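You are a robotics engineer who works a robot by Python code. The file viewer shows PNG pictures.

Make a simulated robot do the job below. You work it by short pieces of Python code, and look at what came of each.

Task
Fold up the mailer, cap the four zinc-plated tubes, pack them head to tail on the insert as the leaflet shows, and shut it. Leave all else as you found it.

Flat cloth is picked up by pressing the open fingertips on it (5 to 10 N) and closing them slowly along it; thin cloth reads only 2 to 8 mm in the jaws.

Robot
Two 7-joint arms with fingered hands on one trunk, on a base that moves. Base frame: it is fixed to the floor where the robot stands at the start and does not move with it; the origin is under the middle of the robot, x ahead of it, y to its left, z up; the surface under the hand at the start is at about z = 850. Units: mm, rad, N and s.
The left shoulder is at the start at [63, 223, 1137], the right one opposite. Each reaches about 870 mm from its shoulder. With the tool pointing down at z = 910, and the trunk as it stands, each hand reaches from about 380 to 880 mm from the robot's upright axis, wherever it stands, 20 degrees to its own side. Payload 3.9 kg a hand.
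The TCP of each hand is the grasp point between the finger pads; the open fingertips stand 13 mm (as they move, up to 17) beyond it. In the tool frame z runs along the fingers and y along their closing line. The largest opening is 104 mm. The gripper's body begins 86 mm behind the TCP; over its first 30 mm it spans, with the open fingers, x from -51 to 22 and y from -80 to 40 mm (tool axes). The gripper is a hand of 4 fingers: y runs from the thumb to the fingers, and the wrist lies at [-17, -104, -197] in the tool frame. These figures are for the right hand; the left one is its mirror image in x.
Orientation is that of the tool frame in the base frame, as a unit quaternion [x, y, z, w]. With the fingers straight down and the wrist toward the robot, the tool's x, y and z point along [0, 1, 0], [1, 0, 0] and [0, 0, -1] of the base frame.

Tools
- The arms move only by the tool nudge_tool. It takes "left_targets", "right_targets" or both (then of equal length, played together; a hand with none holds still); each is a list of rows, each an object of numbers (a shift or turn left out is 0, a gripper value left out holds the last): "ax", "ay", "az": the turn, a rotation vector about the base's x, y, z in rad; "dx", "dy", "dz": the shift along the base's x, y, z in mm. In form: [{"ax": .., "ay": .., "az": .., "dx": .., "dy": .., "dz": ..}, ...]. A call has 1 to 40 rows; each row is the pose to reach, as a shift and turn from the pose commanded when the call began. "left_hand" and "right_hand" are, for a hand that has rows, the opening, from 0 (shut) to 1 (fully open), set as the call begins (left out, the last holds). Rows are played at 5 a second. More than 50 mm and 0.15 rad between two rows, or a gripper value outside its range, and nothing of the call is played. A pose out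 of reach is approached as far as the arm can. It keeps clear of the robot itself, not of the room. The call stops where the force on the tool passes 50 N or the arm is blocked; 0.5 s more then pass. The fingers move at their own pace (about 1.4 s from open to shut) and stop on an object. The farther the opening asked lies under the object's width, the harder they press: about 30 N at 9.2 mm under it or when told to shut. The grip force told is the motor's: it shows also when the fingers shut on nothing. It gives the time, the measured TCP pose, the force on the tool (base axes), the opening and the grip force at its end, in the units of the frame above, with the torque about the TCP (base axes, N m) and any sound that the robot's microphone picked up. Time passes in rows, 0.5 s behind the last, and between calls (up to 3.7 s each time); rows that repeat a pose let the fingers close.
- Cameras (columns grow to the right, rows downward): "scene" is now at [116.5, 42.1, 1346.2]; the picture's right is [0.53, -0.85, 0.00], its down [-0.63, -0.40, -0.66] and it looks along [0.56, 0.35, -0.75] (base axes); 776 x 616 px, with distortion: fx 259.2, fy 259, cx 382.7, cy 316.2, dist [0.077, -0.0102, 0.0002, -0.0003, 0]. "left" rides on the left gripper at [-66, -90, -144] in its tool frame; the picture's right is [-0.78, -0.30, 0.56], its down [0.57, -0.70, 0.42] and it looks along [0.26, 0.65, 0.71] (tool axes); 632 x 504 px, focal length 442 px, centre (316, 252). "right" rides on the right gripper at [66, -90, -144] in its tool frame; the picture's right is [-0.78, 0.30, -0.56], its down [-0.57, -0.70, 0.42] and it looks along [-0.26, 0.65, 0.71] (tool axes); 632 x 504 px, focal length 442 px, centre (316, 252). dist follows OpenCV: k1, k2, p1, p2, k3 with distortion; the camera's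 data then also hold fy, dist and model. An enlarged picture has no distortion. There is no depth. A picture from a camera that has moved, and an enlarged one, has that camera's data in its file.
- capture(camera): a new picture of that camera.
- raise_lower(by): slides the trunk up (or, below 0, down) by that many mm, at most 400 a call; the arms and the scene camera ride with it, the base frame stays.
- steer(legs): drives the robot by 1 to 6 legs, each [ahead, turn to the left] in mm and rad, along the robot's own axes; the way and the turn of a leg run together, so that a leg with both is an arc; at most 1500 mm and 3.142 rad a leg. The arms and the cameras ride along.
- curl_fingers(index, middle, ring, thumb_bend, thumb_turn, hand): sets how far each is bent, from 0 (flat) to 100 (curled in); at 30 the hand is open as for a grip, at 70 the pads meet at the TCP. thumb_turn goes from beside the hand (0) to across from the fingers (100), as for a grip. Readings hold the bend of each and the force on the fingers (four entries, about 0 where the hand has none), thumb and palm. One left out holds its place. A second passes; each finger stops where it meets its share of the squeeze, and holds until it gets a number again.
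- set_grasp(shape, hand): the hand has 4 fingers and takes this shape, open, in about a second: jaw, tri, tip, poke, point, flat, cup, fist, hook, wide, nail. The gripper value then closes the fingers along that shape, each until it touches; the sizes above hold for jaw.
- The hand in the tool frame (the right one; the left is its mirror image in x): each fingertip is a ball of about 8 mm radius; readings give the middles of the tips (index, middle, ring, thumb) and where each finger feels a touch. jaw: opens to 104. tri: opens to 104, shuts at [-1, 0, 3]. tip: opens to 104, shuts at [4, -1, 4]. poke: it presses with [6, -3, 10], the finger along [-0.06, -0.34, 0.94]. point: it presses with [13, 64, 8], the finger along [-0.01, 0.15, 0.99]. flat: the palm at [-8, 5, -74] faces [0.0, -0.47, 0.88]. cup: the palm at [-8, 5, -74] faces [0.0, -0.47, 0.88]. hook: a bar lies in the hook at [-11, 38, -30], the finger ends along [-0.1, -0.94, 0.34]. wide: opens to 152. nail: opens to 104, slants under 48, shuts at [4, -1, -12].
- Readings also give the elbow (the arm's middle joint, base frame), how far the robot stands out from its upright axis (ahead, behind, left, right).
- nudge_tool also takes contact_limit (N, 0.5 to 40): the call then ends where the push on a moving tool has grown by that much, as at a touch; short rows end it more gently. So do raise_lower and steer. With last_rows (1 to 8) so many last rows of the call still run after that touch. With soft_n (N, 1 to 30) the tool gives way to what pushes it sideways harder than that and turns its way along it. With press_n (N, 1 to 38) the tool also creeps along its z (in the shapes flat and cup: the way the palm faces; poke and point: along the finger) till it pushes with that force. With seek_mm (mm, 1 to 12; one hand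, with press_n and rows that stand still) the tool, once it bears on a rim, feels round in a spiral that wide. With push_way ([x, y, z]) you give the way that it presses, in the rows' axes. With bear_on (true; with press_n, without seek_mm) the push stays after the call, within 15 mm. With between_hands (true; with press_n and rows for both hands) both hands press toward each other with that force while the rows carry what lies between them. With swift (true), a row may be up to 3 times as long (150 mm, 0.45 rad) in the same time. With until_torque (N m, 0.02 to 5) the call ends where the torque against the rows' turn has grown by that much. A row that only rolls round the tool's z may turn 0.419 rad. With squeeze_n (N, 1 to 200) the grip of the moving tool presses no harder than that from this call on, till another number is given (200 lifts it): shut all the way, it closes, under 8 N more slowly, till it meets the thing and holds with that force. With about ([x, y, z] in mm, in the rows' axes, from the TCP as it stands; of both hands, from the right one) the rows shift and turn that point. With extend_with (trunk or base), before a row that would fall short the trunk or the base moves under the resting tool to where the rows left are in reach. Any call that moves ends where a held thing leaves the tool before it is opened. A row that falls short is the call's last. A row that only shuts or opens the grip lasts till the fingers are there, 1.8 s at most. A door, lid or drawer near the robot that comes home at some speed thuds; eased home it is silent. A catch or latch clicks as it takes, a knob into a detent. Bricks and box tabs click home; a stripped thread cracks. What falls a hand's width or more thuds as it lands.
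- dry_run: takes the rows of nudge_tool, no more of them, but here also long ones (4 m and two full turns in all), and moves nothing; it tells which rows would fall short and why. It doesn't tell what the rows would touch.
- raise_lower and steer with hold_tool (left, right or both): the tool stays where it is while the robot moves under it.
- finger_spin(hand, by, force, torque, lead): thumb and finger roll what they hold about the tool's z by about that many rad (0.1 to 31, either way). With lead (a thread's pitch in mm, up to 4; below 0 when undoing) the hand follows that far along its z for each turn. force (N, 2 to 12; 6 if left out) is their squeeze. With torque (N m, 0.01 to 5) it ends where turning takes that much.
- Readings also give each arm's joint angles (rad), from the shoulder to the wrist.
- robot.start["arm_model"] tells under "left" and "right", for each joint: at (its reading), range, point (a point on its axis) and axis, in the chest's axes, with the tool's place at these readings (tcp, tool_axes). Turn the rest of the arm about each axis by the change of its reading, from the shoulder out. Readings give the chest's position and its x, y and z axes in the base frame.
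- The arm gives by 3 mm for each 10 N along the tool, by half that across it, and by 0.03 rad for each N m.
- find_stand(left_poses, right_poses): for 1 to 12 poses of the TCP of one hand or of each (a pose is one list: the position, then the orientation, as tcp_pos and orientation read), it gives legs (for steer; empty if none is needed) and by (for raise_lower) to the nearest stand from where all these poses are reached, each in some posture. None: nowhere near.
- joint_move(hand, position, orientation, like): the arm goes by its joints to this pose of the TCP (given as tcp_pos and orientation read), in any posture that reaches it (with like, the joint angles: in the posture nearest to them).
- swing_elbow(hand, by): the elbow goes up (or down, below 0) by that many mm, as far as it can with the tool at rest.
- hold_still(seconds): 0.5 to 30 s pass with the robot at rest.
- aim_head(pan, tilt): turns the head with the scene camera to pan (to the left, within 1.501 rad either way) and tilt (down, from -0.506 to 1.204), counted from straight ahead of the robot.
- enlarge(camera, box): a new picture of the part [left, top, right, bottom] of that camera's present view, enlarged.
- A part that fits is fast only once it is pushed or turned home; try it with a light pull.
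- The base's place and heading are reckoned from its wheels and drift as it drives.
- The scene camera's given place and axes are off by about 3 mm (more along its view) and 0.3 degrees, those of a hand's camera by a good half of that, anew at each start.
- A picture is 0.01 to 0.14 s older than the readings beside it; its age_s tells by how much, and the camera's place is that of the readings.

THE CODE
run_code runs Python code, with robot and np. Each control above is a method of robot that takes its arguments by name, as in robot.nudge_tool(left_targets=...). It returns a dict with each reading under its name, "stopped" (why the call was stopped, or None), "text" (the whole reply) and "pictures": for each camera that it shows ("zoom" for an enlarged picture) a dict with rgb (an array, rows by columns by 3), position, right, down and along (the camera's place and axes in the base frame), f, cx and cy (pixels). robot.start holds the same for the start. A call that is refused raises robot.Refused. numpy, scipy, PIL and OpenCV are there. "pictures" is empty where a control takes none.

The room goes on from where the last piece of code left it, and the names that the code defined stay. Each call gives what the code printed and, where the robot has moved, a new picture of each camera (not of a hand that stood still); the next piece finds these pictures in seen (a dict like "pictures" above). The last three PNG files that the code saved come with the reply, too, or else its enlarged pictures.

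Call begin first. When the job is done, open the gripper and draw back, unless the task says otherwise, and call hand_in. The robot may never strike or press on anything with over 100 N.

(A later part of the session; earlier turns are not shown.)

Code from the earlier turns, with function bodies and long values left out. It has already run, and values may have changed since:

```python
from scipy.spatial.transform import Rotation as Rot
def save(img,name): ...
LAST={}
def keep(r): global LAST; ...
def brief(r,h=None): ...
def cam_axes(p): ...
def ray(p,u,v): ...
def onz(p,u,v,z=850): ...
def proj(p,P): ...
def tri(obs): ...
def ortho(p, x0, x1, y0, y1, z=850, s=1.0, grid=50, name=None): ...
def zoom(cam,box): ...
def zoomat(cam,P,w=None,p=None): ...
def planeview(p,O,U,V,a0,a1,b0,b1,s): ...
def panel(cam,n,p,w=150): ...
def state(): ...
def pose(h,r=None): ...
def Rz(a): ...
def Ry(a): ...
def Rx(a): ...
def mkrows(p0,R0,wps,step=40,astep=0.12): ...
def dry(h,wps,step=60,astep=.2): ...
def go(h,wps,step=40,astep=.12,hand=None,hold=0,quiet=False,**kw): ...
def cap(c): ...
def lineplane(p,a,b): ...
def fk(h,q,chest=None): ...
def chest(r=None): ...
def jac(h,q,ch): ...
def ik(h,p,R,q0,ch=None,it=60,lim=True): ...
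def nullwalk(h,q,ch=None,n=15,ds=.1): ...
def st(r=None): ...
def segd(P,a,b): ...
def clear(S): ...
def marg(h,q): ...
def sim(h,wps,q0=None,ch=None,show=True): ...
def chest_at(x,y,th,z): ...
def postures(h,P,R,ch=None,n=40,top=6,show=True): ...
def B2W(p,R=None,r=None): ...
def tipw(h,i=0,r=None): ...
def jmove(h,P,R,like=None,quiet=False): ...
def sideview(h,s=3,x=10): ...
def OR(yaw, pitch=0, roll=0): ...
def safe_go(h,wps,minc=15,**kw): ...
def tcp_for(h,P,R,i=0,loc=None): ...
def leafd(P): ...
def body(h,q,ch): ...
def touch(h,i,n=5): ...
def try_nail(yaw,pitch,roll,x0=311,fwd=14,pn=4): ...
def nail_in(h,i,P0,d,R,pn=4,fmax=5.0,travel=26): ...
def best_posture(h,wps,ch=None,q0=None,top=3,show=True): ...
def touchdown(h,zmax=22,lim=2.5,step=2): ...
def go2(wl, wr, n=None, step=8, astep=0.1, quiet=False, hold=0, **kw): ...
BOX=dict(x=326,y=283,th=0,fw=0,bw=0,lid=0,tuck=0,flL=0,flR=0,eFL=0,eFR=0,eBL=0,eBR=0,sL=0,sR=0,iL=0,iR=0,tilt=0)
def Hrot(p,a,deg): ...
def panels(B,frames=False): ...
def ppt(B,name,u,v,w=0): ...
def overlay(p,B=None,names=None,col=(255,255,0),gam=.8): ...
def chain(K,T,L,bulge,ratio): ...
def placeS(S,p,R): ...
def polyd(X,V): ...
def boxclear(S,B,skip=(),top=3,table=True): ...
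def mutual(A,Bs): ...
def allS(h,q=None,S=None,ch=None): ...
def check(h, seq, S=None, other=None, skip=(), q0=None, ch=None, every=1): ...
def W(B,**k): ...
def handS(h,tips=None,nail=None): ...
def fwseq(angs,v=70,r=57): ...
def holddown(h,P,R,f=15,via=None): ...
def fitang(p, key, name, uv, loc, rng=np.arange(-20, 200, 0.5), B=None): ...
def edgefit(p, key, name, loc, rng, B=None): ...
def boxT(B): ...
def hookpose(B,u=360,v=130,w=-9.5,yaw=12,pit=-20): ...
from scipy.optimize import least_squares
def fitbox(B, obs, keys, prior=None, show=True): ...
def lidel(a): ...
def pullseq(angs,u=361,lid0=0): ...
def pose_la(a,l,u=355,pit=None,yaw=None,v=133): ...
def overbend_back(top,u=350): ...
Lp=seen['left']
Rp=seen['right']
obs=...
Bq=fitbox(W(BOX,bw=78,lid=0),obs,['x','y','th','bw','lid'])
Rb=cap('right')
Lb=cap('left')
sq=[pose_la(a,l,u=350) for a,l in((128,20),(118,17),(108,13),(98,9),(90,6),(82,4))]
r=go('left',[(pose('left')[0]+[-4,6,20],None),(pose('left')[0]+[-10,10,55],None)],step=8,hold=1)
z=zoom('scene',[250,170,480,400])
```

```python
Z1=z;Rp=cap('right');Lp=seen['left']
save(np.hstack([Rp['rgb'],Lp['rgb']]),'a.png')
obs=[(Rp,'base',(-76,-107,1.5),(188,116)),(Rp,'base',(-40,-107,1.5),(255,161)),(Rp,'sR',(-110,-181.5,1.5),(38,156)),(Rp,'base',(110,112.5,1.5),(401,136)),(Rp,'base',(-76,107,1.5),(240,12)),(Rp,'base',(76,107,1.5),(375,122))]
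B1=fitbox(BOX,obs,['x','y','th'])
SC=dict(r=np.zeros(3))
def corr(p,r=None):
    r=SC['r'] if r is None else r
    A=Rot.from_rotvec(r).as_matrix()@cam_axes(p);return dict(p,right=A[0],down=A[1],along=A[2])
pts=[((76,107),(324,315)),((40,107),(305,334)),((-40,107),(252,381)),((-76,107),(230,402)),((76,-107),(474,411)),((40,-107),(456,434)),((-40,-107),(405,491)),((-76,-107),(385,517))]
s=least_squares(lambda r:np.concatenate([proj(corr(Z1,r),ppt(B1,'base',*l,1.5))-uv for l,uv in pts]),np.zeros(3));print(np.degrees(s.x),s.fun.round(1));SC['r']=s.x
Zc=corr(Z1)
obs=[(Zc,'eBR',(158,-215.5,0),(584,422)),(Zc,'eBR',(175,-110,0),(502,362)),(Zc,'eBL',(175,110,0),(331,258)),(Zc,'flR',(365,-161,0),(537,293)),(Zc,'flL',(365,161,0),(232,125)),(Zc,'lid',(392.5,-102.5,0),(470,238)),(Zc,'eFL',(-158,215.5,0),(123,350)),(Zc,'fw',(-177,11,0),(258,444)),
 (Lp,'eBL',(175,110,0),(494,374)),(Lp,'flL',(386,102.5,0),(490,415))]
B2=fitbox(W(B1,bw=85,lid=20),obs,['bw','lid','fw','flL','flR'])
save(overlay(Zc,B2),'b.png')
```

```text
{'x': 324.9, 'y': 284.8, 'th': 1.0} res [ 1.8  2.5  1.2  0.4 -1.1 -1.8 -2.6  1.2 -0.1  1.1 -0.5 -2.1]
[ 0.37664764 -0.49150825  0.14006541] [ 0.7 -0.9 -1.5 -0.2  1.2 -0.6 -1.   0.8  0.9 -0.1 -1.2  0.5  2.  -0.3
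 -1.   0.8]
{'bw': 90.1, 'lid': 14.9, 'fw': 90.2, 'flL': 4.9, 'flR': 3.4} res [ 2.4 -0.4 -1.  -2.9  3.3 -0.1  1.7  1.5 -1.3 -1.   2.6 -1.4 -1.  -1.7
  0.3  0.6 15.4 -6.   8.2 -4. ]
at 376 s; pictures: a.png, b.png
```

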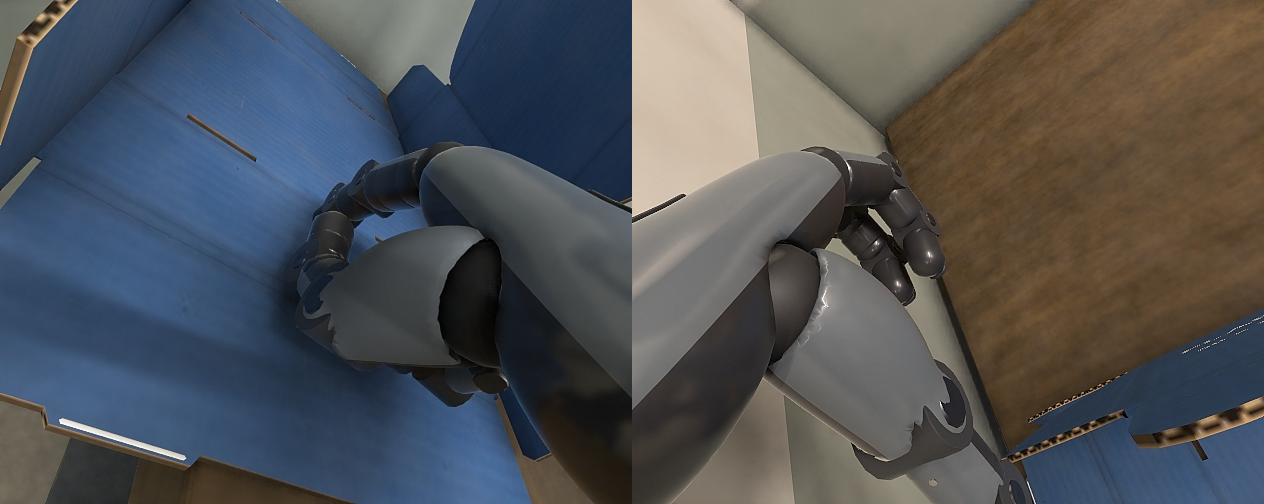

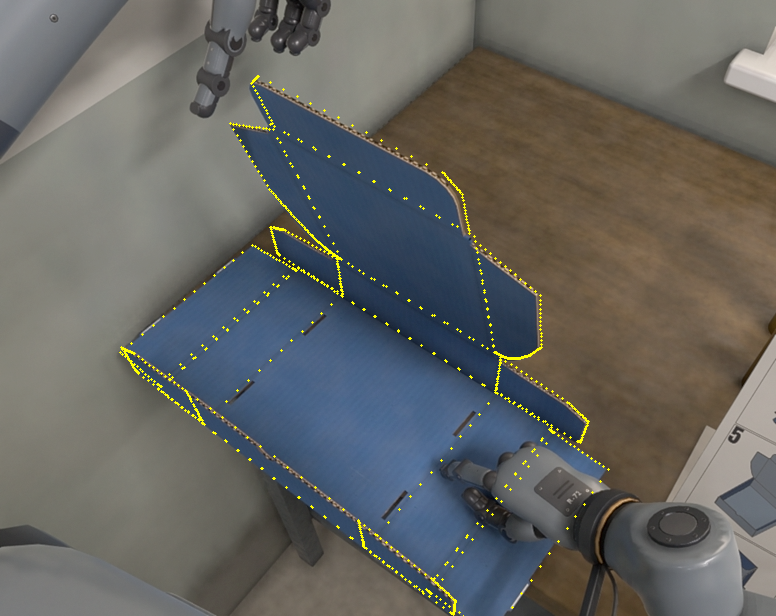

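```python
BOX.update(x=325.5,y=285,th=.7,bw=90,lid=15,fw=90)
def pathcheck(h,wps,B=None,skip=(),step=25,minb=3,S=None,other=None,q0=None,show=True):
    B=B or BOX;ch=chest();q=np.array(LAST[h+'_joint angles'] if q0 is None else q0,float);S=S or handS(h)
    other=other or allS('left' if h=='right' else 'right')
    p,T,_,_=fk(h,q,ch);R=Rot.from_matrix(T);wb=(999,'');wm=(999,'');wc=(999,'');em=0;mm=(9,0)
    for P,Q in wps:
        P=p if P is None else np.array(P,float);Q=R if Q is None else Q
        dv=(Q*R.inv()).as_rotvec();n=max(1,int(np.ceil(max(np.linalg.norm(P-p)/step,np.linalg.norm(dv)/.1))))
        for i in range(1,n+1):
            q,e,_=ik(h,p+(P-p)*i/n,Rot.from_rotvec(dv*i/n)*R,q,ch);A=allS(h,q,S,ch);em=max(em,e)
            wb=min(wb,boxclear(A,B,skip,1)[0]);wm=min(wm,mutual(A,other));wc=min(wc,clear(body(h,q,ch)));mm=min(mm,marg(h,q))
        p,R=P,Q
    if show:print(h,'box',wb,'other',wm,'room',wc,'marg',mm,'e%.0f'%em)
    return dict(ok=wb[0]>=minb and wm[0]>=15 and wc[0]>=15 and em<5,q=q,box=wb,other=wm,room=wc,marg=mm,e=em)
def move(h,wps,B=None,skip=(),minb=3,quiet=True,**kw):
    c=pathcheck(h,wps,B,skip,minb=minb)
    if not c['ok']:raise Exception('path not clear')
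    r=go(h,wps,quiet=quiet,**kw)
    if r['stopped']:print('STOP',r['stopped'])
    for k in r:
        if 'leant' in k or 'out of reach' in k or 'sound' in k:print(k,r[k])
    return r
move('left',[((400,430,1150),OR(10,-5)),((290,400,1100),OR(10,-10)),((250,370,1000),OR(10,0))])
keep(robot.set_grasp(shape='point',hand='left'));keep(robot.hold_still(seconds=.6))
def hold(h,P,R,f=12,via=()):
    Pt=tcp_for(h,(P[0],P[1],871),R)
    move(h,list(via)+[(Pt+[0,0,85],R),(Pt,R)],step=30)
    touchdown(h,lim=3,step=3)
    r=go(h,[(None,None)],hold=8,press_n=f,bear_on=True,quiet=True);print('hold',tipw(h).round(1),r[h+'_ft_force'])
hold('left',(335,345),OR(5,0),10)
go('right',[(pose('right')[0]+[0,0,15],None)],step=8,quiet=True)
def earseq(h,e,angs,R,r=83,z=50,off=-11.5):
    su=-1 if e[1]=='F' else 1;sv=1 if e[2]=='L' else -1;seq=[]
    for a in angs:
        B=W(BOX,**{e:a});RR_=R(a) if callable(R) else R
        seq.append((tcp_for(h,ppt(B,e,su*(110+z),sv*(110+r),off),RR_),RR_,B))
    return seq
print('FR');check('right',earseq('right','eFR',[-8,30,60,90,115,132],OR(60,-15)),skip=[('indexT','eFR')])
print('BR');check('right',earseq('right','eBR',[-8,30,60,90,115,132],OR(25,-15)),skip=[('indexT','eBR')])
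```

```text
left box (10, 'indexD-flL') other (244, 'indexD/indexP') room (66, 'elbow-wall') marg (0.0, 4) e0
left box (11, 'indexT-base') other (168, 'thumbT/indexT') room (80, 'palm-table') marg (0.03, 4) e0
hold [336.  343.8 859.7] [-4.3, -0.8, 8.1]
FR
0 [180  42 918] e0 (61, 'palm-table') (0.13, 4) [(1, 'indexD-eFR'), (47, 'indexT-sR'), (48, 'indexT-iR')] (157, 'indexK/cam')
1 [234  46 918] e0 (118, 'elbow-leaf') (0.15, 4) [(-1, 'indexD-eFR'), (41, 'indexT-iR'), (41, 'indexT-sR')] (164, 'indexK/cam')
2 [268  73 918] e0 (127, 'palm-table') (0.3, 4) [(-1, 'indexD-eFR'), (41, 'indexT-sR'), (44, 'indexT-TABLE')] (154, 'indexK/cam')
3 [285 113 918] e0 (127, 'palm-table') (0.44, 4) [(0, 'indexD-eFR'), (41, 'indexT-sR'), (42, 'indexT-base')] (133, 'indexK/cam')
4 [281 149 918] e0 (127, 'palm-table') (0.55, 4) [(2, 'indexD-eFR'), (41, 'indexT-base'), (44, 'indexT-TABLE')] (105, 'palm/cam')
5 [270 171 918] e0 (127, 'palm-table') (0.61, 4) [(3, 'indexD-eFR'), (41, 'indexT-base'), (41, 'thumbD-fw')] (82, 'palm/cam')
BR
0 [419  64 918] e0 (31, 'palm-leaf') (0.51, 4) [(7, 'indexD-eBR'), (26, 'cam-flR'), (35, 'palm-LEAF')] (207, 'cam/cam')
1 [365  66 918] e0 (42, 'palm-leaf') (0.44, 4) [(5, 'indexD-eBR'), (24, 'indexK-flR'), (41, 'indexT-iR')] (174, 'cam/cam')
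2 [330  92 918] e0 (97, 'palm-leaf') (0.45, 4) [(3, 'indexD-eBR'), (32, 'middleK-flR'), (41, 'indexT-sR')] (138, 'cam/cam')
3 [313 131 918] e0 (125, 'elbow-leaf') (0.54, 4) [(1, 'indexD-eBR'), (36, 'ringK-flR'), (41, 'indexT-sR')] (101, 'cam/cam')
4 [315 168 918] e0 (127, 'palm-table') (0.67, 2) [(0, 'indexD-eBR'), (33, 'ringK-flR'), (38, 'middleK-lid')] (77, 'cam/cam')
5 [326 190 918] e0 (127, 'palm-table') (0.61, 2) [(-1, 'indexD-eBR'), (22, 'ringK-flR'), (22, 'ringK-lid')] (71, 'cam/cam')
at 386 s; pictures: scene, right, left
```

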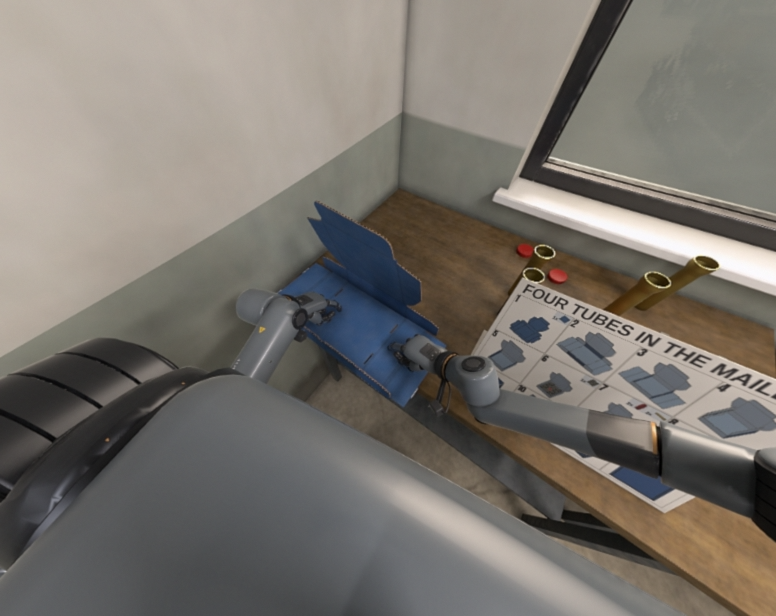

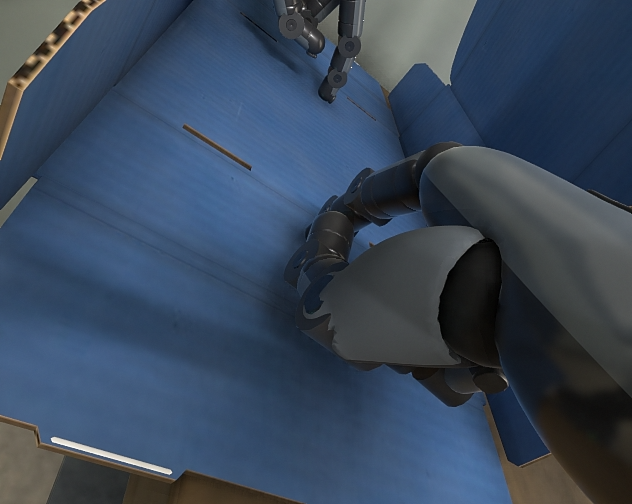

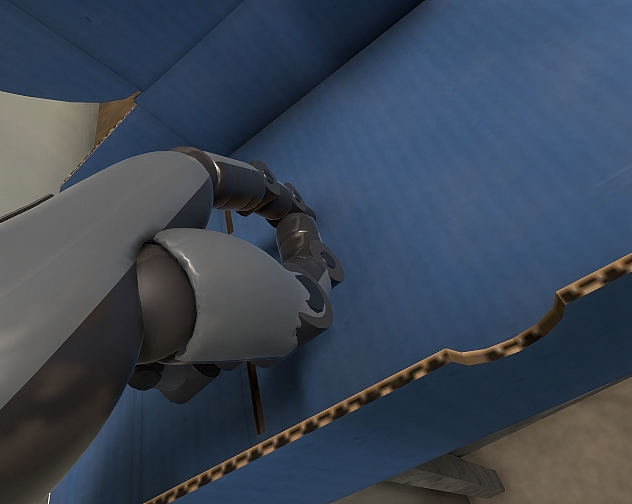

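```python
def do_ear(h,e,R,top=131,a0=-9,z=47,r=83,via=()):
    s0=earseq(h,e,[a0],R,z=z,r=r)[0];p,Rc=pose(h)
    tip=tipw(h);up=max(0,950-tip[2])
    move(h,[(p+[0,0,up],None)]+list(via)+[(s0[0]+[0,0,50],s0[1]),(s0[0],s0[1])],step=30,minb=1)
    angs=list(np.arange(max(a0+9,0),top-6,12))+[top]
    r1=go(h,[s[:2] for s in earseq(h,e,angs,R,z=z,r=r)],step=12,hold=2,quiet=True);print('top',r1['stopped'],r1[h+'_mean force'],r1[h+'_finger forces'])
    pb=cap('scene')
    r2=go(h,[s[:2] for s in earseq(h,e,[top-12,top-24,top-36,top-48,top-58],R,z=z,r=r)],step=14,quiet=True)
    go(h,[(pose(h)[0]+[0,0,50],None)],step=20,quiet=True)
    return pb
do_ear('right','eFR',lambda a:OR(float(np.interp(a,[0,60],[80,65])),-13))
BOX['eFR']=90
save(overlay(corr(zoom('scene',[260,230,480,420]))),'a.png')
```

```text
right box (13, 'indexD-eFR') other (144, 'indexP/cam') room (57, 'flange-leaf') marg (0.04, 4) e0
top None [0.49, -0.83, 0.08] [0.5, 0.1, 0.0, 0.1, 0.0, 0.0]
at 399 s; pictures: scene, right, left, a.png
```

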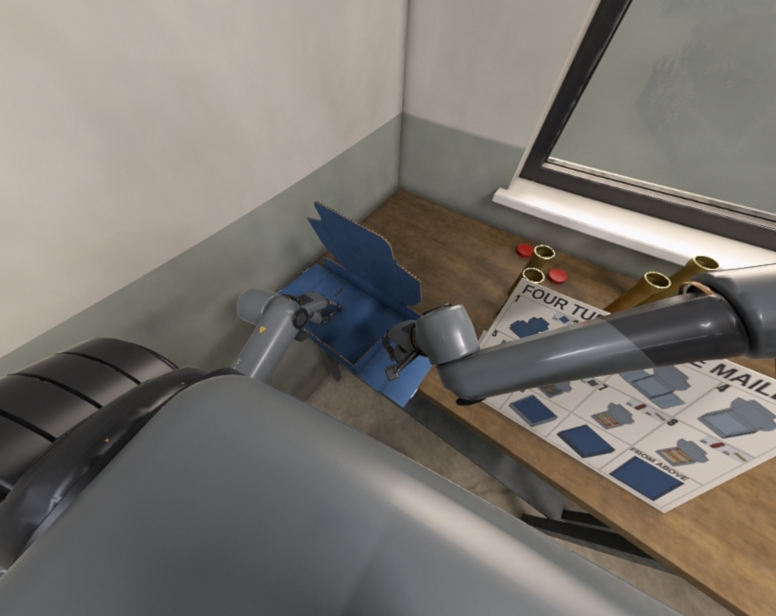

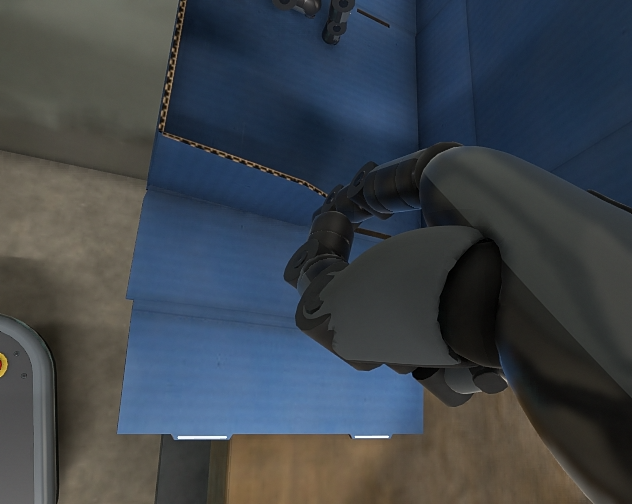

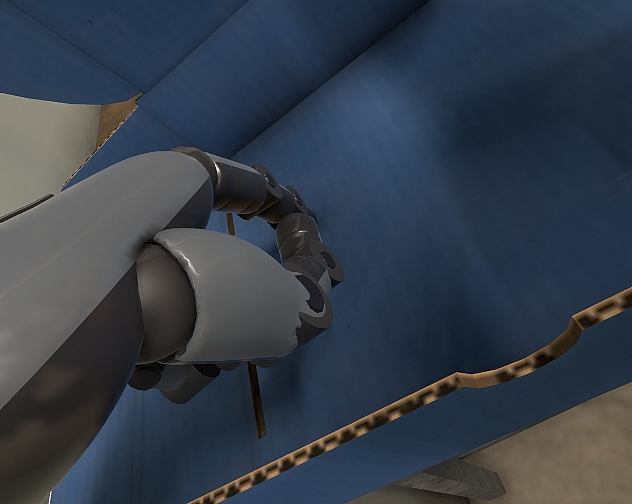

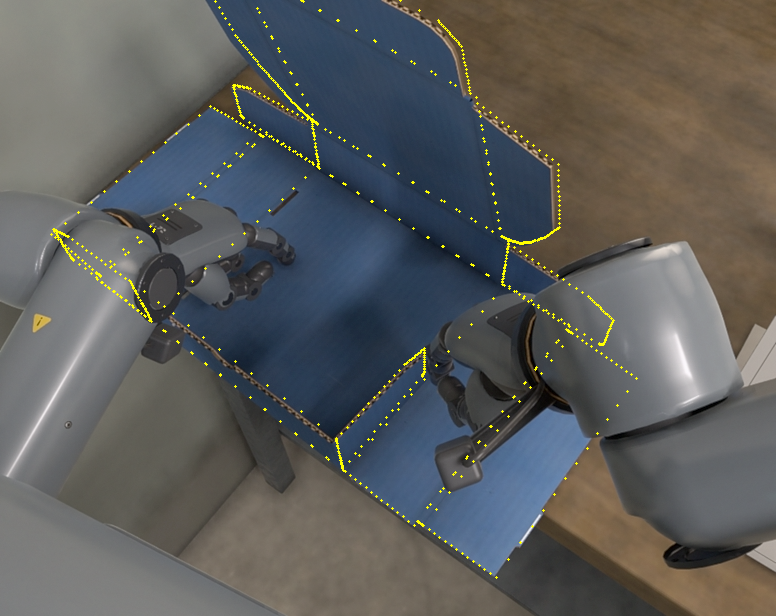

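```python
do_ear('right','eBR',lambda a:OR(float(np.interp(a,[0,90],[20,35])),-10),top=132,via=[(tcp_for('right',(380,85,955),OR(30,-10)),OR(30,-10))])
BOX['eBR']=90
move('right',[(pose('right')[0]+[-40,-30,40],OR(65,-10))])
save(overlay(corr(zoom('scene',[260,230,480,420]))),'a.png')
```

```text
right box (11, 'thumbT-eBR') other (145, 'indexP/cam') room (31, 'palm-leaf') marg (0.19, 4) e0
top None [6.39, -4.06, 4.88] [0.1, 0.0, 0.0, 0.0, 9.0, 0.0]
right box (44, 'ringK-flR') other (148, 'indexD/cam') room (134, 'palm-leaf') marg (0.11, 4) e0
at 413 s; pictures: scene, right, left, a.png
```

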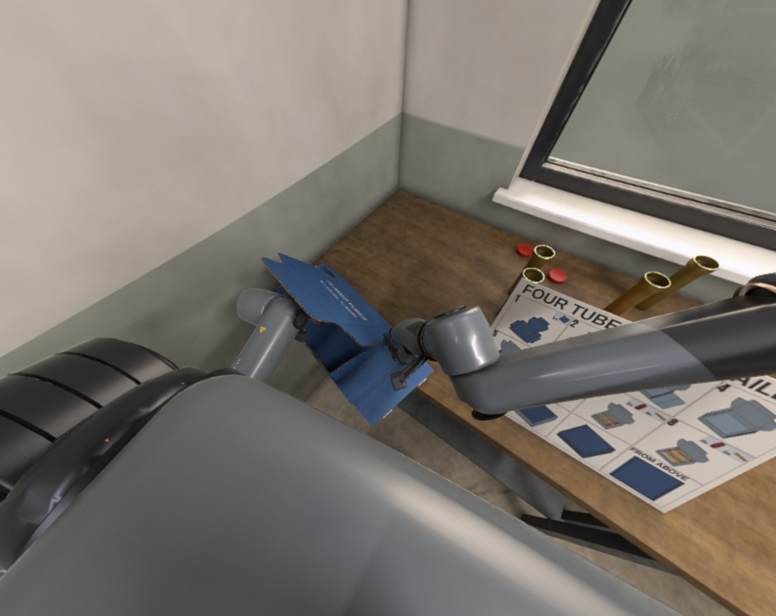

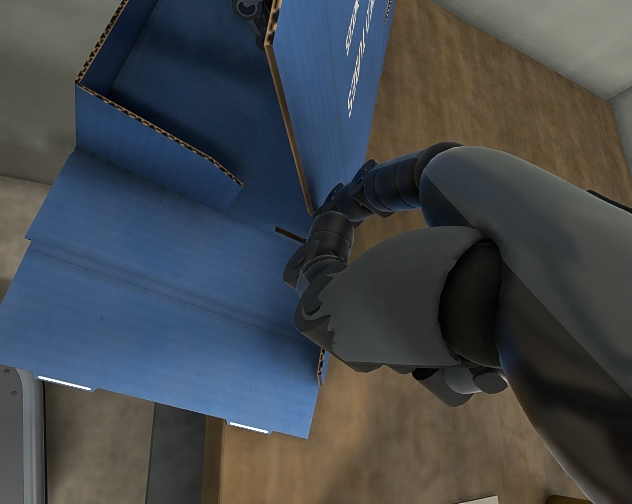

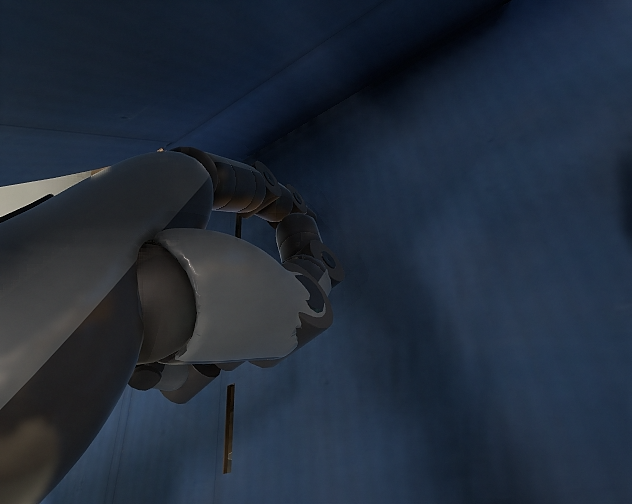

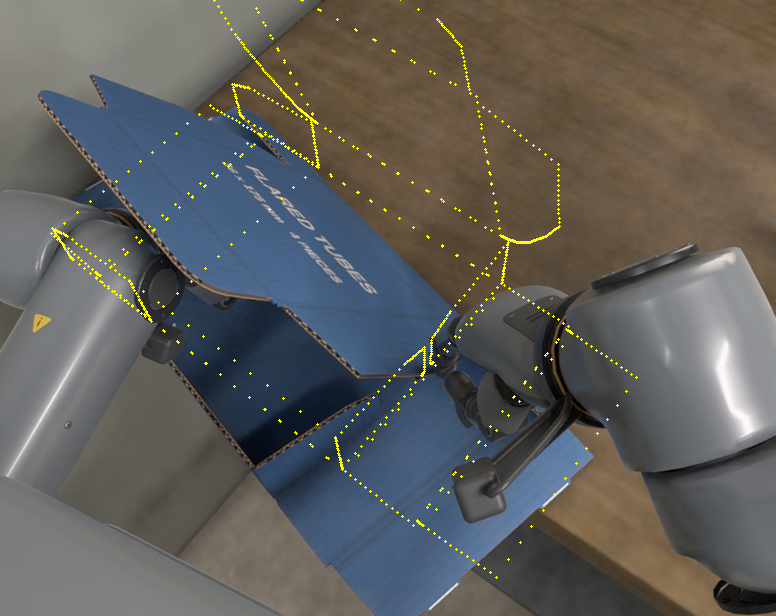

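```python
Rp=seen['right'];Zc=corr(zoom('scene',[260,230,480,420]))
r=keep(robot.hold_still(seconds=.5));brief(r)
obs=[(Rp,'fw',(-177,-110,0),(78,84)),(Rp,'base',(-110,-112.5,1.5),(76,148)),(Rp,'sR',(-110,-181.5,1.5),(26,239)),(Rp,'eFR',(-158,-215.5,0),(242,185)),(Rp,'iR',(103,-253.5,1.5),(307,438)),
(Rp,'flR',(365,-161,0),(269,46)),(Rp,'flR',(270,-161,0),(310,213)),(Zc,'fw',(-177,-110,0),(254,468)),(Zc,'iR',(103,-253.5,1.5),(593,456)),(Zc,'flL',(365,161,0),(92,76)),(Zc,'flR',(365,-161,0),(359,377)),(Zc,'eBL',(175,110,0),(286,162)),(Zc,'sR',(-110,-181.5,1.5),(324,567))]
B3=fitbox(W(BOX,th=-18,x=305,y=290,bw=115,lid=20,eBR=0),obs,['x','y','th','fw','eFR','bw','lid'])
save(overlay(Zc,B3),'a.png');save(overlay(Rp,B3),'b.png')
for h in('left','right'):print(h,boxclear(allS(h),B3,top=5))
```

```text
t=413.2 stop=None
 left pos=[275.5, 352.2, 857.0] q=[0.681, 0.732, 0.005, 0.011] F=[-0.3, -0.6, 9.5] T=[-0.09, -0.64, -0.11] open=96.0 g=0.1 ff=[9.2, 0.0, 0.0, 0.0, 0.0, 0.0]
 right pos=[270.5, 66.4, 996.5] q=[0.218, 0.972, -0.086, -0.018] F=[0.1, 0.0, 0.7] T=[0.02, 0.01, 0.01] open=96.0 g=0.0 ff=[0.1, 0.0, 0.0, 0.0, 0.0, 0.1]
  left_mean force: [-0.11, -1.65, 9.72]
  left_still pressing with: 10
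  left_touch: [[-15.7, 66.6, 4.9], None, None, None]
  right_mean force: [0.01, -0.09, 0.2]
  stops so far: 2
{'x': 294.3, 'y': 291.1, 'th': -11.1, 'fw': 87.9, 'eFR': 87.1, 'bw': 126.1, 'lid': 1.6} res [ 0.4 -0.7 -0.8 -0.6  0.6 -1.8  0.8  0.3  0.1  0.1 -0.4  1.2  1.3  0.9
 -1.4 -0.  -0.2  1.8 -2.5 -1.3  0.4  0.4 -0.2  3.1 -0.2  0.1]
left [(2, 'indexT-base'), (4, 'indexT-TABLE'), (25, 'indexK-lid'), (26, 'wrist-tuck'), (33, 'indexP-bw')]
right [(2, 'indexT-flR'), (52, 'indexD-lid'), (91, 'indexT-eBR'), (91, 'indexT-eFR'), (99, 'indexT-bw')]
at 413 s; pictures: scene, a.png, b.png
```

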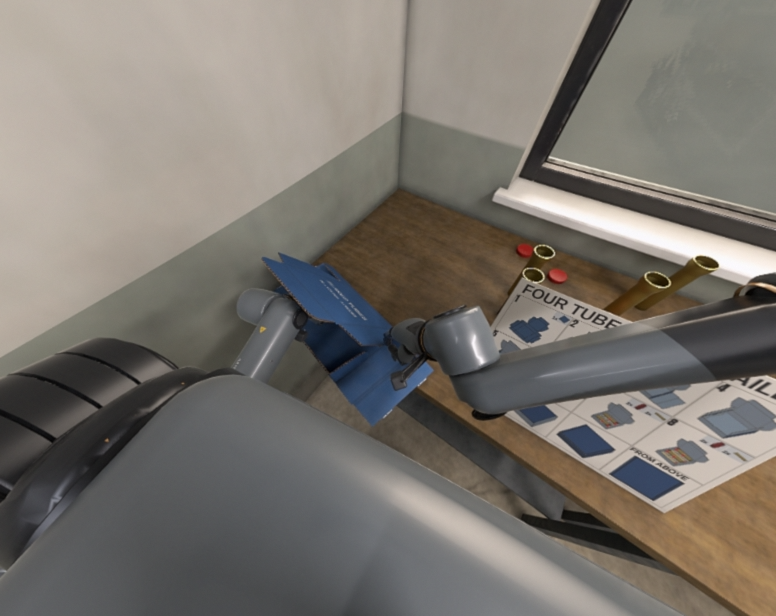

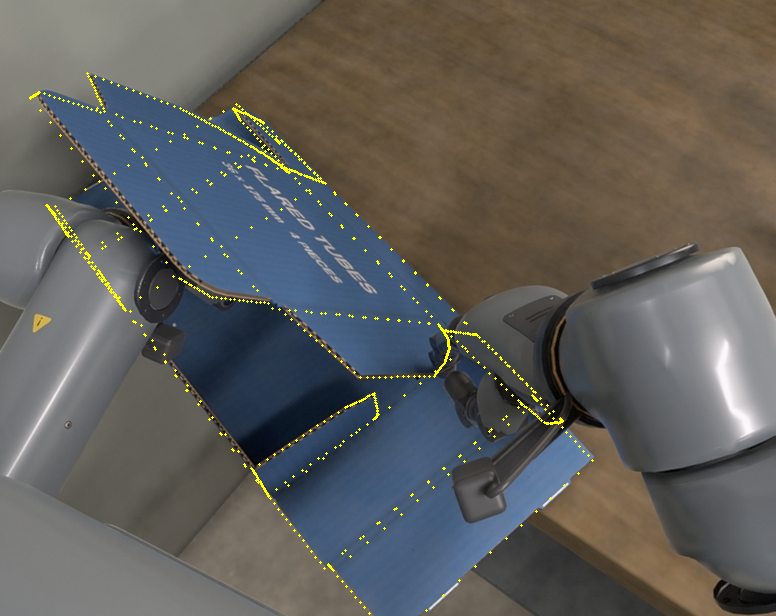

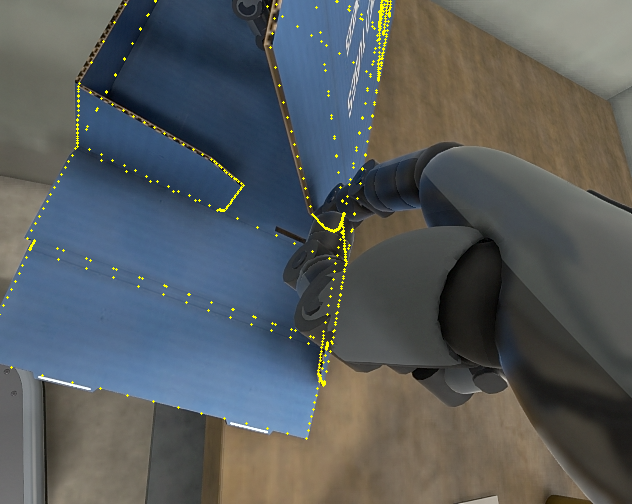

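```python
BOX.update({k:B3[k] for k in('x','y','th','fw','eFR','bw','lid')});BOX['eBR']=0
def pushback(a,l,u=300,v=-140,w=10):
    B=W(BOX,bw=a,lid=l);R=OR(float(np.interp(a,[50,90,126],[20,45,70])),float(np.interp(a,[50,90,126],[25,45,55])))
    return tcp_for('right',ppt(B,'flR',u,v,w),R),R,B
P0,R0,_=pushback(126,1.6,v=-185,w=22);P1,R1,_=pushback(126,1.6,w=20)
pa=[(pose('right')[0]+[0,-40,0],None),(P0+[0,-10,10],R0),(P0,R0),(P1,R1)]
c=pathcheck('right',pa,minb=1)
check('right',[pushback(a,l) for a,l in((126,1),(115,-4),(100,-10),(85,-16),(70,-18),(55,-18),(45,-18))],q0=c['q'],skip=[('indexT','flR')]);
```

```text
right box (5, 'index2-flR') other (105, 'indexT/cam') room (105, 'flange-table') marg (0.0, 4) e0
0 [257 118 947] e0 (106, 'flange-table') (0.55, 3) [(-4, 'index2-flR'), (30, 'indexT-lid'), (82, 'indexT-eFR')] (110, 'indexT/cam')
1 [289 108 974] e0 (118, 'elbow-leaf') (0.55, 4) [(-1, 'indexD-flR'), (30, 'indexT-lid'), (89, 'indexD-tuck')] (140, 'indexT/cam')
2 [339  96 994] e0 (116, 'palm-leaf') (0.46, 4) [(5, 'indexD-flR'), (30, 'indexT-lid'), (89, 'indexD-tuck')] (191, 'thumbT/cam')
3 [390  84 994] e0 (84, 'palm-leaf') (0.45, 4) [(9, 'indexD-flR'), (30, 'indexT-lid'), (75, 'ringD-LEAF')] (213, 'cam/cam')
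4 [429  76 982] e0 (55, 'palm-leaf') (0.45, 4) [(12, 'indexD-flR'), (30, 'indexT-lid'), (48, 'ringD-LEAF')] (200, 'cam/cam')
5 [458  73 959] e0 (32, 'palm-leaf') (0.5, 4) [(14, 'indexD-flR'), (30, 'indexT-lid'), (32, 'palm-LEAF')] (188, 'cam/cam')
6 [477  71 937] e0 (18, 'palm-leaf') (0.64, 4) [(14, 'indexD-flR'), (22, 'palm-LEAF'), (30, 'indexT-lid')] (190, 'cam/cam')
at 413 s; pictures: none, as the robot has not moved
```

```python
def pushback(a,l,u=300,v=None,w=10.5):
    B=W(BOX,bw=a,lid=l);v=float(np.interp(a,[60,90,120],[-70,-100,-140])) if v is None else v
    R=OR(float(np.interp(a,[50,90,126],[10,40,70])),float(np.interp(a,[50,90,126],[25,45,55])))
    return tcp_for('right',ppt(B,'flR',u,v,w),R),R,B
sq=[pushback(a,l) for a,l in((126,1),(115,-4),(100,-10),(85,-16),(70,-18),(55,-18),(45,-18))]
check('right',sq,q0=c['q'],skip=[('indexT','flR'),('indexT','lid')])
r=go('left',[(None,None)],hold=6,press_n=18,bear_on=True,quiet=True);print(r['left_ft_force'])
move('right',pa,minb=1,step=20)
r=go('right',[s[:2] for s in sq[:4]],step=14,hold=2);print(r['right_mean force'])
save(overlay(corr(zoom('scene',[260,200,520,420])),sq[3][2]),'a.png')
```

```text
0 [256 118 946] e0 (106, 'flange-table') (0.55, 3) [(-4, 'index2-flR'), (40, 'indexD-lid'), (82, 'indexT-eFR')] (110, 'indexT/cam')
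1 [289 115 974] e0 (116, 'elbow-leaf') (0.56, 4) [(0, 'indexD-flR'), (34, 'indexD-lid'), (86, 'indexD-tuck')] (136, 'indexT/cam')
2 [341 123 994] e0 (114, 'elbow-leaf') (0.51, 4) [(6, 'indexD-flR'), (16, 'indexD-lid'), (77, 'index2-tuck')] (171, 'thumbD/cam')
3 [394 131 995] e0 (108, 'elbow-leaf') (0.54, 4) [(7, 'ringP-flR'), (11, 'indexD-lid'), (77, 'index2-tuck')] (152, 'cam/cam')
4 [435 140 982] e0 (101, 'palm-leaf') (0.62, 4) [(13, 'indexD-lid'), (18, 'ringP-flR'), (80, 'indexD-tuck')] (124, 'cam/cam')
5 [466 150 960] e0 (101, 'palm-leaf') (0.53, 6) [(15, 'indexD-lid'), (27, 'ringP-flR'), (75, 'thumbP-bw')] (116, 'cam/cam')
6 [485 149 938] e0 (100, 'palm-leaf') (0.56, 6) [(15, 'indexD-lid'), (27, 'ringP-flR'), (63, 'thumbP-bw')] (127, 'cam/cam')
[-4.0, -2.9, 16.8]
right box (4, 'index2-flR') other (106, 'indexT/cam') room (105, 'flange-table') marg (0.0, 4) e0
t=422.8 stop=None
 right pos=[392.1, 130.8, 993.2] q=[0.421, 0.832, 0.323, 0.163] F=[0.3, -0.3, 0.3] T=[0.02, 0.01, 0.0] open=95.9 g=0.1 ff=[0.3, 0.1, 0.0, 0.0, 0.0, 0.1]
  left_mean force: [-3.66, -2.31, 17.16]
  left_still pressing with: 18
  left_touch: [[-16.0, 66.7, 5.5], None, None, None]
  right_mean force: [-0.29, 0.18, 0.23]
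  right_touch: [[9.0, 70.5, 5.7], None, None, None]
  right joints allow a turn about the tool's z of: [1.571, -3.491]
  stops so far: 2
[-0.29, 0.18, 0.23]
at 423 s; pictures: scene, right, a.png
```

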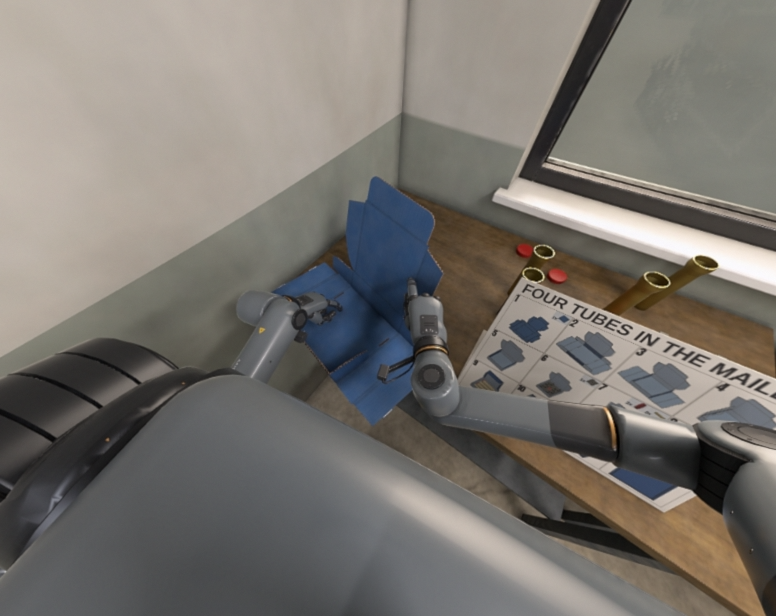

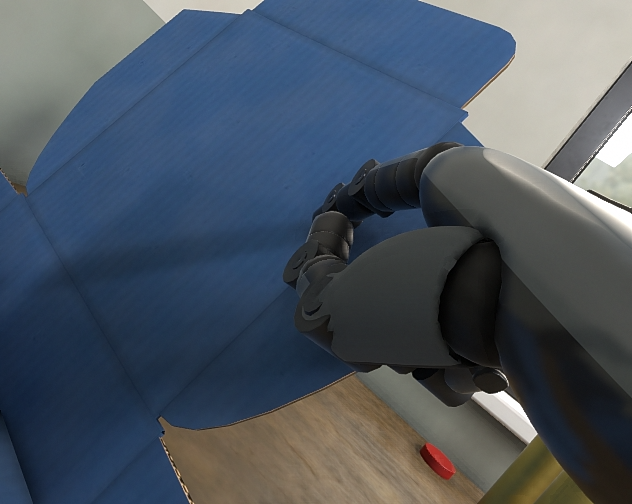

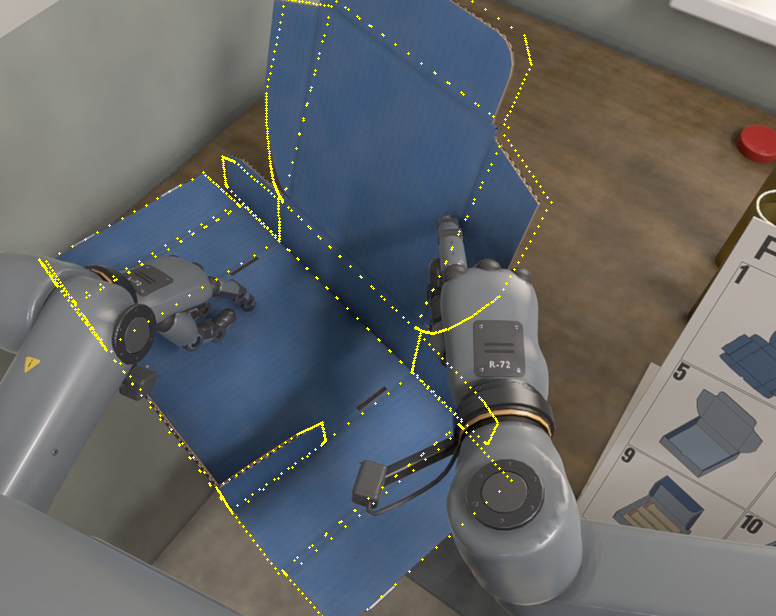

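```python
def fit_right(Rp,B,pts,keys,**k): return fitbox(B,[(Rp,n,l,uv) for n,l,uv in pts],keys,**k)
Rp=seen['right']
print(fit_right(Rp,W(BOX,bw=78,lid=-5),[('lid',(177.5,-102.5,1.5),(161,418)),('lid',(177.5,102.5,1.5),(23,194)),('lid',(392.5,-102.5,1.5),(467,113)),('lid',(392.5,102.5,1.5),(247,9)),('bw',(110,-60,1.5),(10,445))][:4],['bw','lid'])['bw'])
p,R=pose('right')
r=go('right',[(p+[-25,5,5],None)],step=6,hold=2,quiet=True);print(r['right_finger forces'],r.get('right_touch'))
r=go('right',[(p+[-50,0,8],None)],step=6,hold=2,quiet=True);print(r['right_finger forces'],r.get('right_touch'))
```

```text
{'bw': 76.1, 'lid': -0.9} res [-5.3  1.   2.3  5.   0.  -0.1  0.5 -0.1]
76.1
[0.3, 0.1, 0.0, 0.0, 0.0, 0.0] None
[0.2, 0.0, 0.0, 0.1, 0.0, 0.1] None
at 427 s; pictures: scene, right, left
```

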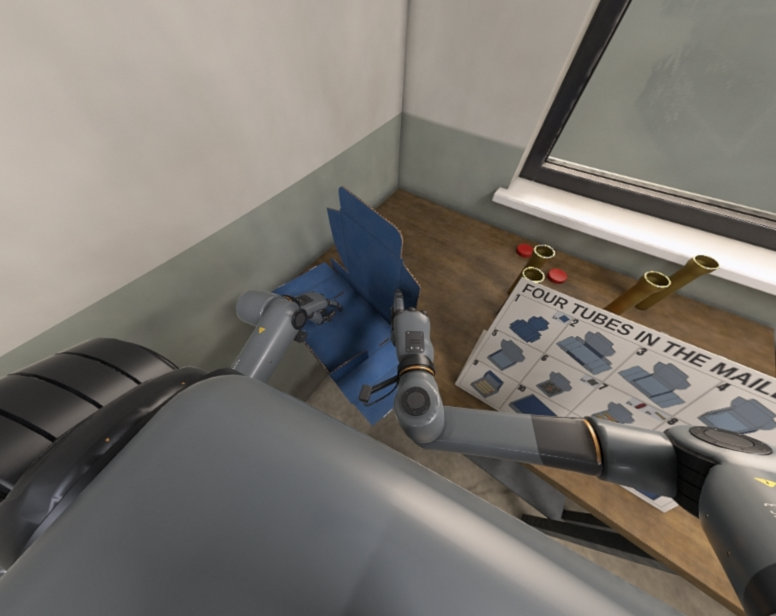

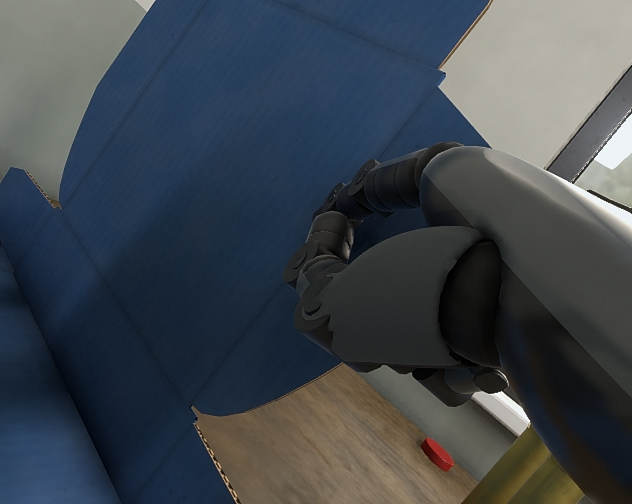

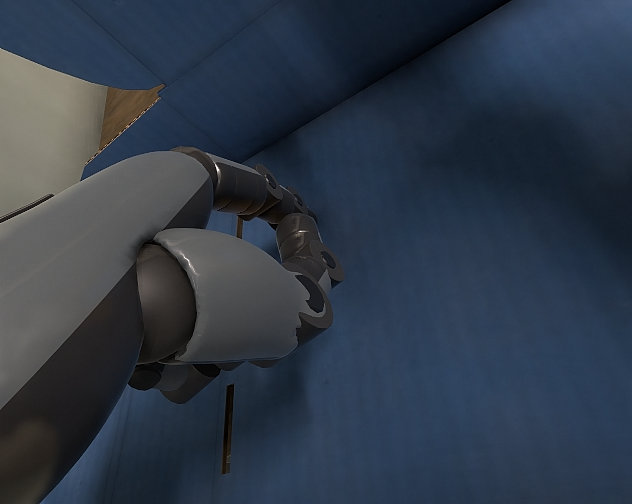

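```python
def pb(dirs,l=0,u=300):
    return [pushback(a,l,u=u) for a in dirs]
for d in([80,70],[60],[50]):
    r=go('right',[s[:2] for s in pb(d)],step=12,hold=3,quiet=True);print(d[-1],r['right_mean force'],r['right_finger forces'])
for d in([62],[74],[86],[98]):
    r=go('right',[s[:2] for s in pb(d)],step=8,hold=3,quiet=True);print(d[-1],r['right_mean force'],r['right_finger forces'])
```

```text
70 [-0.12, -0.11, -0.07] [0.3, 0.0, 0.1, 0.0, 0.0, 0.1]
60 [-0.15, -0.03, -0.05] [0.1, 0.0, 0.1, 0.0, 0.0, 0.0]
50 [-0.05, -0.01, 0.28] [0.0, 0.0, 0.1, 0.0, 0.0, 0.0]
62 [-0.08, 0.0, -0.04] [0.1, 0.0, 0.0, 0.0, 0.1, 0.1]
74 [-0.02, 0.06, 0.1] [0.0, 0.1, 0.0, 0.0, 0.0, 0.0]
86 [0.01, -0.39, -0.48] [0.1, 0.0, 0.1, 0.0, 0.0, 0.0]
98 [0.03, 0.03, 0.04] [0.0, 0.0, 0.0, 0.1, 0.1, 0.0]
at 440 s; pictures: scene, right
```

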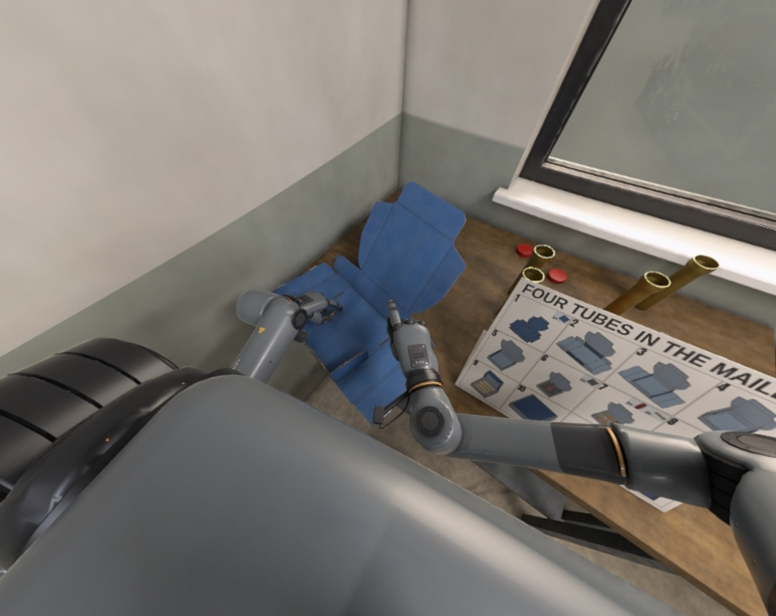

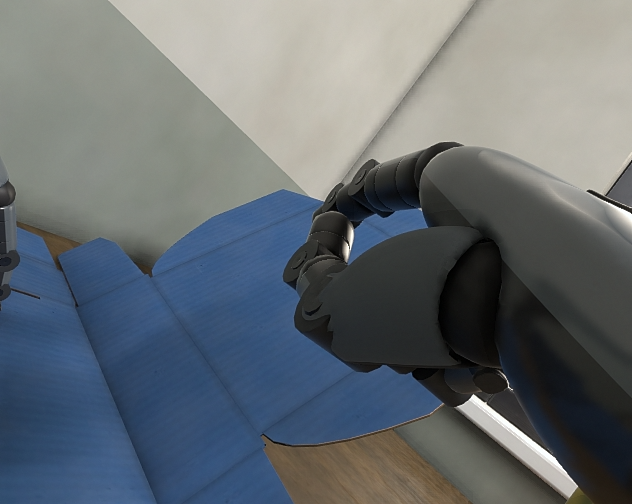

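```python
Rp=seen['right']
B4=fit_right(Rp,W(BOX,bw=45,lid=0),[('lid',(177.5,-102.5,1.5),(262,435)),('lid',(177.5,102.5,1.5),(151,276)),('flL',(270,161,1.5),(283,189)),('base',(110,112.5,1.5),(77,305)),('flR',(270,-161,1.5),(431,414))],['bw','lid','x','y','th'],prior=dict(x=1,y=1,th=.5))
BOX.update(B4)
go('left',[(pose('left')[0]+[0,0,10],None),(pose('left')[0]+[0,10,110],None)],step=15,quiet=True)
Rn=OR(75,-13);c0=ppt(BOX,'fw',-160,-85,-11)
print(c0)
move('right',[(tcp_for('right',(290,170,1000),OR(65,10)),OR(65,10)),(tcp_for('right',c0+[-12,2,50],Rn),Rn),(tcp_for('right',c0+[-12,2,0],Rn),Rn)],step=30)
r=go('right',[(tcp_for('right',c0+[30,2,0],Rn),Rn)],step=5,hold=1)
```

```text
{'bw': 63.6, 'lid': -5.0, 'x': 297.9, 'y': 294.4, 'th': -16.5} res [ -7.5   0.5   8.9   3.2 -59.   26.2  14.7   9.3   9.4  -2.6   3.6   3.3
 -10.8]
[155.99185567 247.78444981 900.56333889]
right box (12, 'indexD-fw') other (56, 'middleK/cam') room (107, 'elbow-leaf') marg (0.16, 4) e0
t=448.7 stop=None
 right pos=[182.1, 187.0, 915.3] q=[0.129, 0.985, -0.114, -0.017] F=[-0.1, 0.2, 1.5] T=[-0.01, 0.01, 0.01] open=0.1 g=0.0 ff=[0.4, 0.0, 0.1, 0.1, 0.0, 0.0]
  right_touch: [[5.2, 61.9, -15.7], None, None, None]
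  right joints allow a turn about the tool's z of: [0.698, -1.92]
  stops so far: 2
at 449 s; pictures: scene, right, left
```

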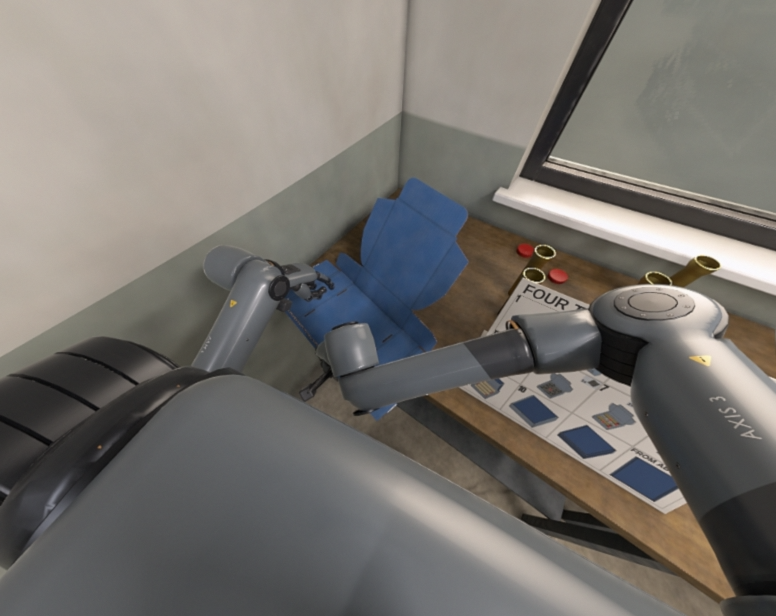

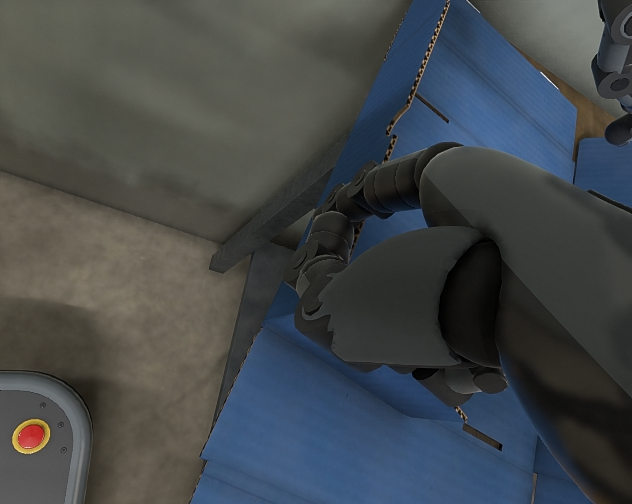

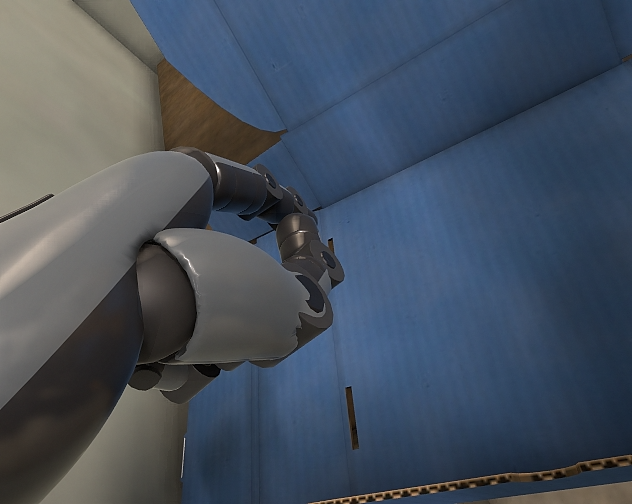

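```python
Rp=seen['right'];Lp=seen['left']
obs=[(Lp,'base',(-40,107,1.5),(348,387)),(Lp,'base',(-76,107,1.5),(356,449)),(Lp,'base',(76,107,1.5),(330,239)),(Lp,'base',(110,110,1.5),(318,208)),(Lp,'base',(110,-110,1.5),(626,63)),(Lp,'lid',(177.5,102.5,1.5),(287,131)),
(Rp,'base',(40,-107,1.5),(464,427)),(Rp,'base',(76,-107,1.5),(501,447)),(Rp,'sR',(-110,-181.5,1.5),(200,457)),(Lp,'fw',(-177,11,0),(512,475))]
B4=fitbox(W(BOX,th=-7,bw=50,lid=-5),obs,['x','y','th','bw','fw'])
save(np.hstack([overlay(Lp,B4),overlay(Rp,B4)]),'a.png')
```

```text
{'x': 313.1, 'y': 292.1, 'th': -10.9, 'bw': 59.1, 'fw': 93.9} res [ 0.7  1.5  0.2  1.   0.7 -0.2  5.5 -1.5 -0.3 -3.5  0.1  0.1 -1.7 -2.9
 -0.7 -1.5  4.1 -2.8  2.  -0.6]
at 449 s; pictures: a.png
```

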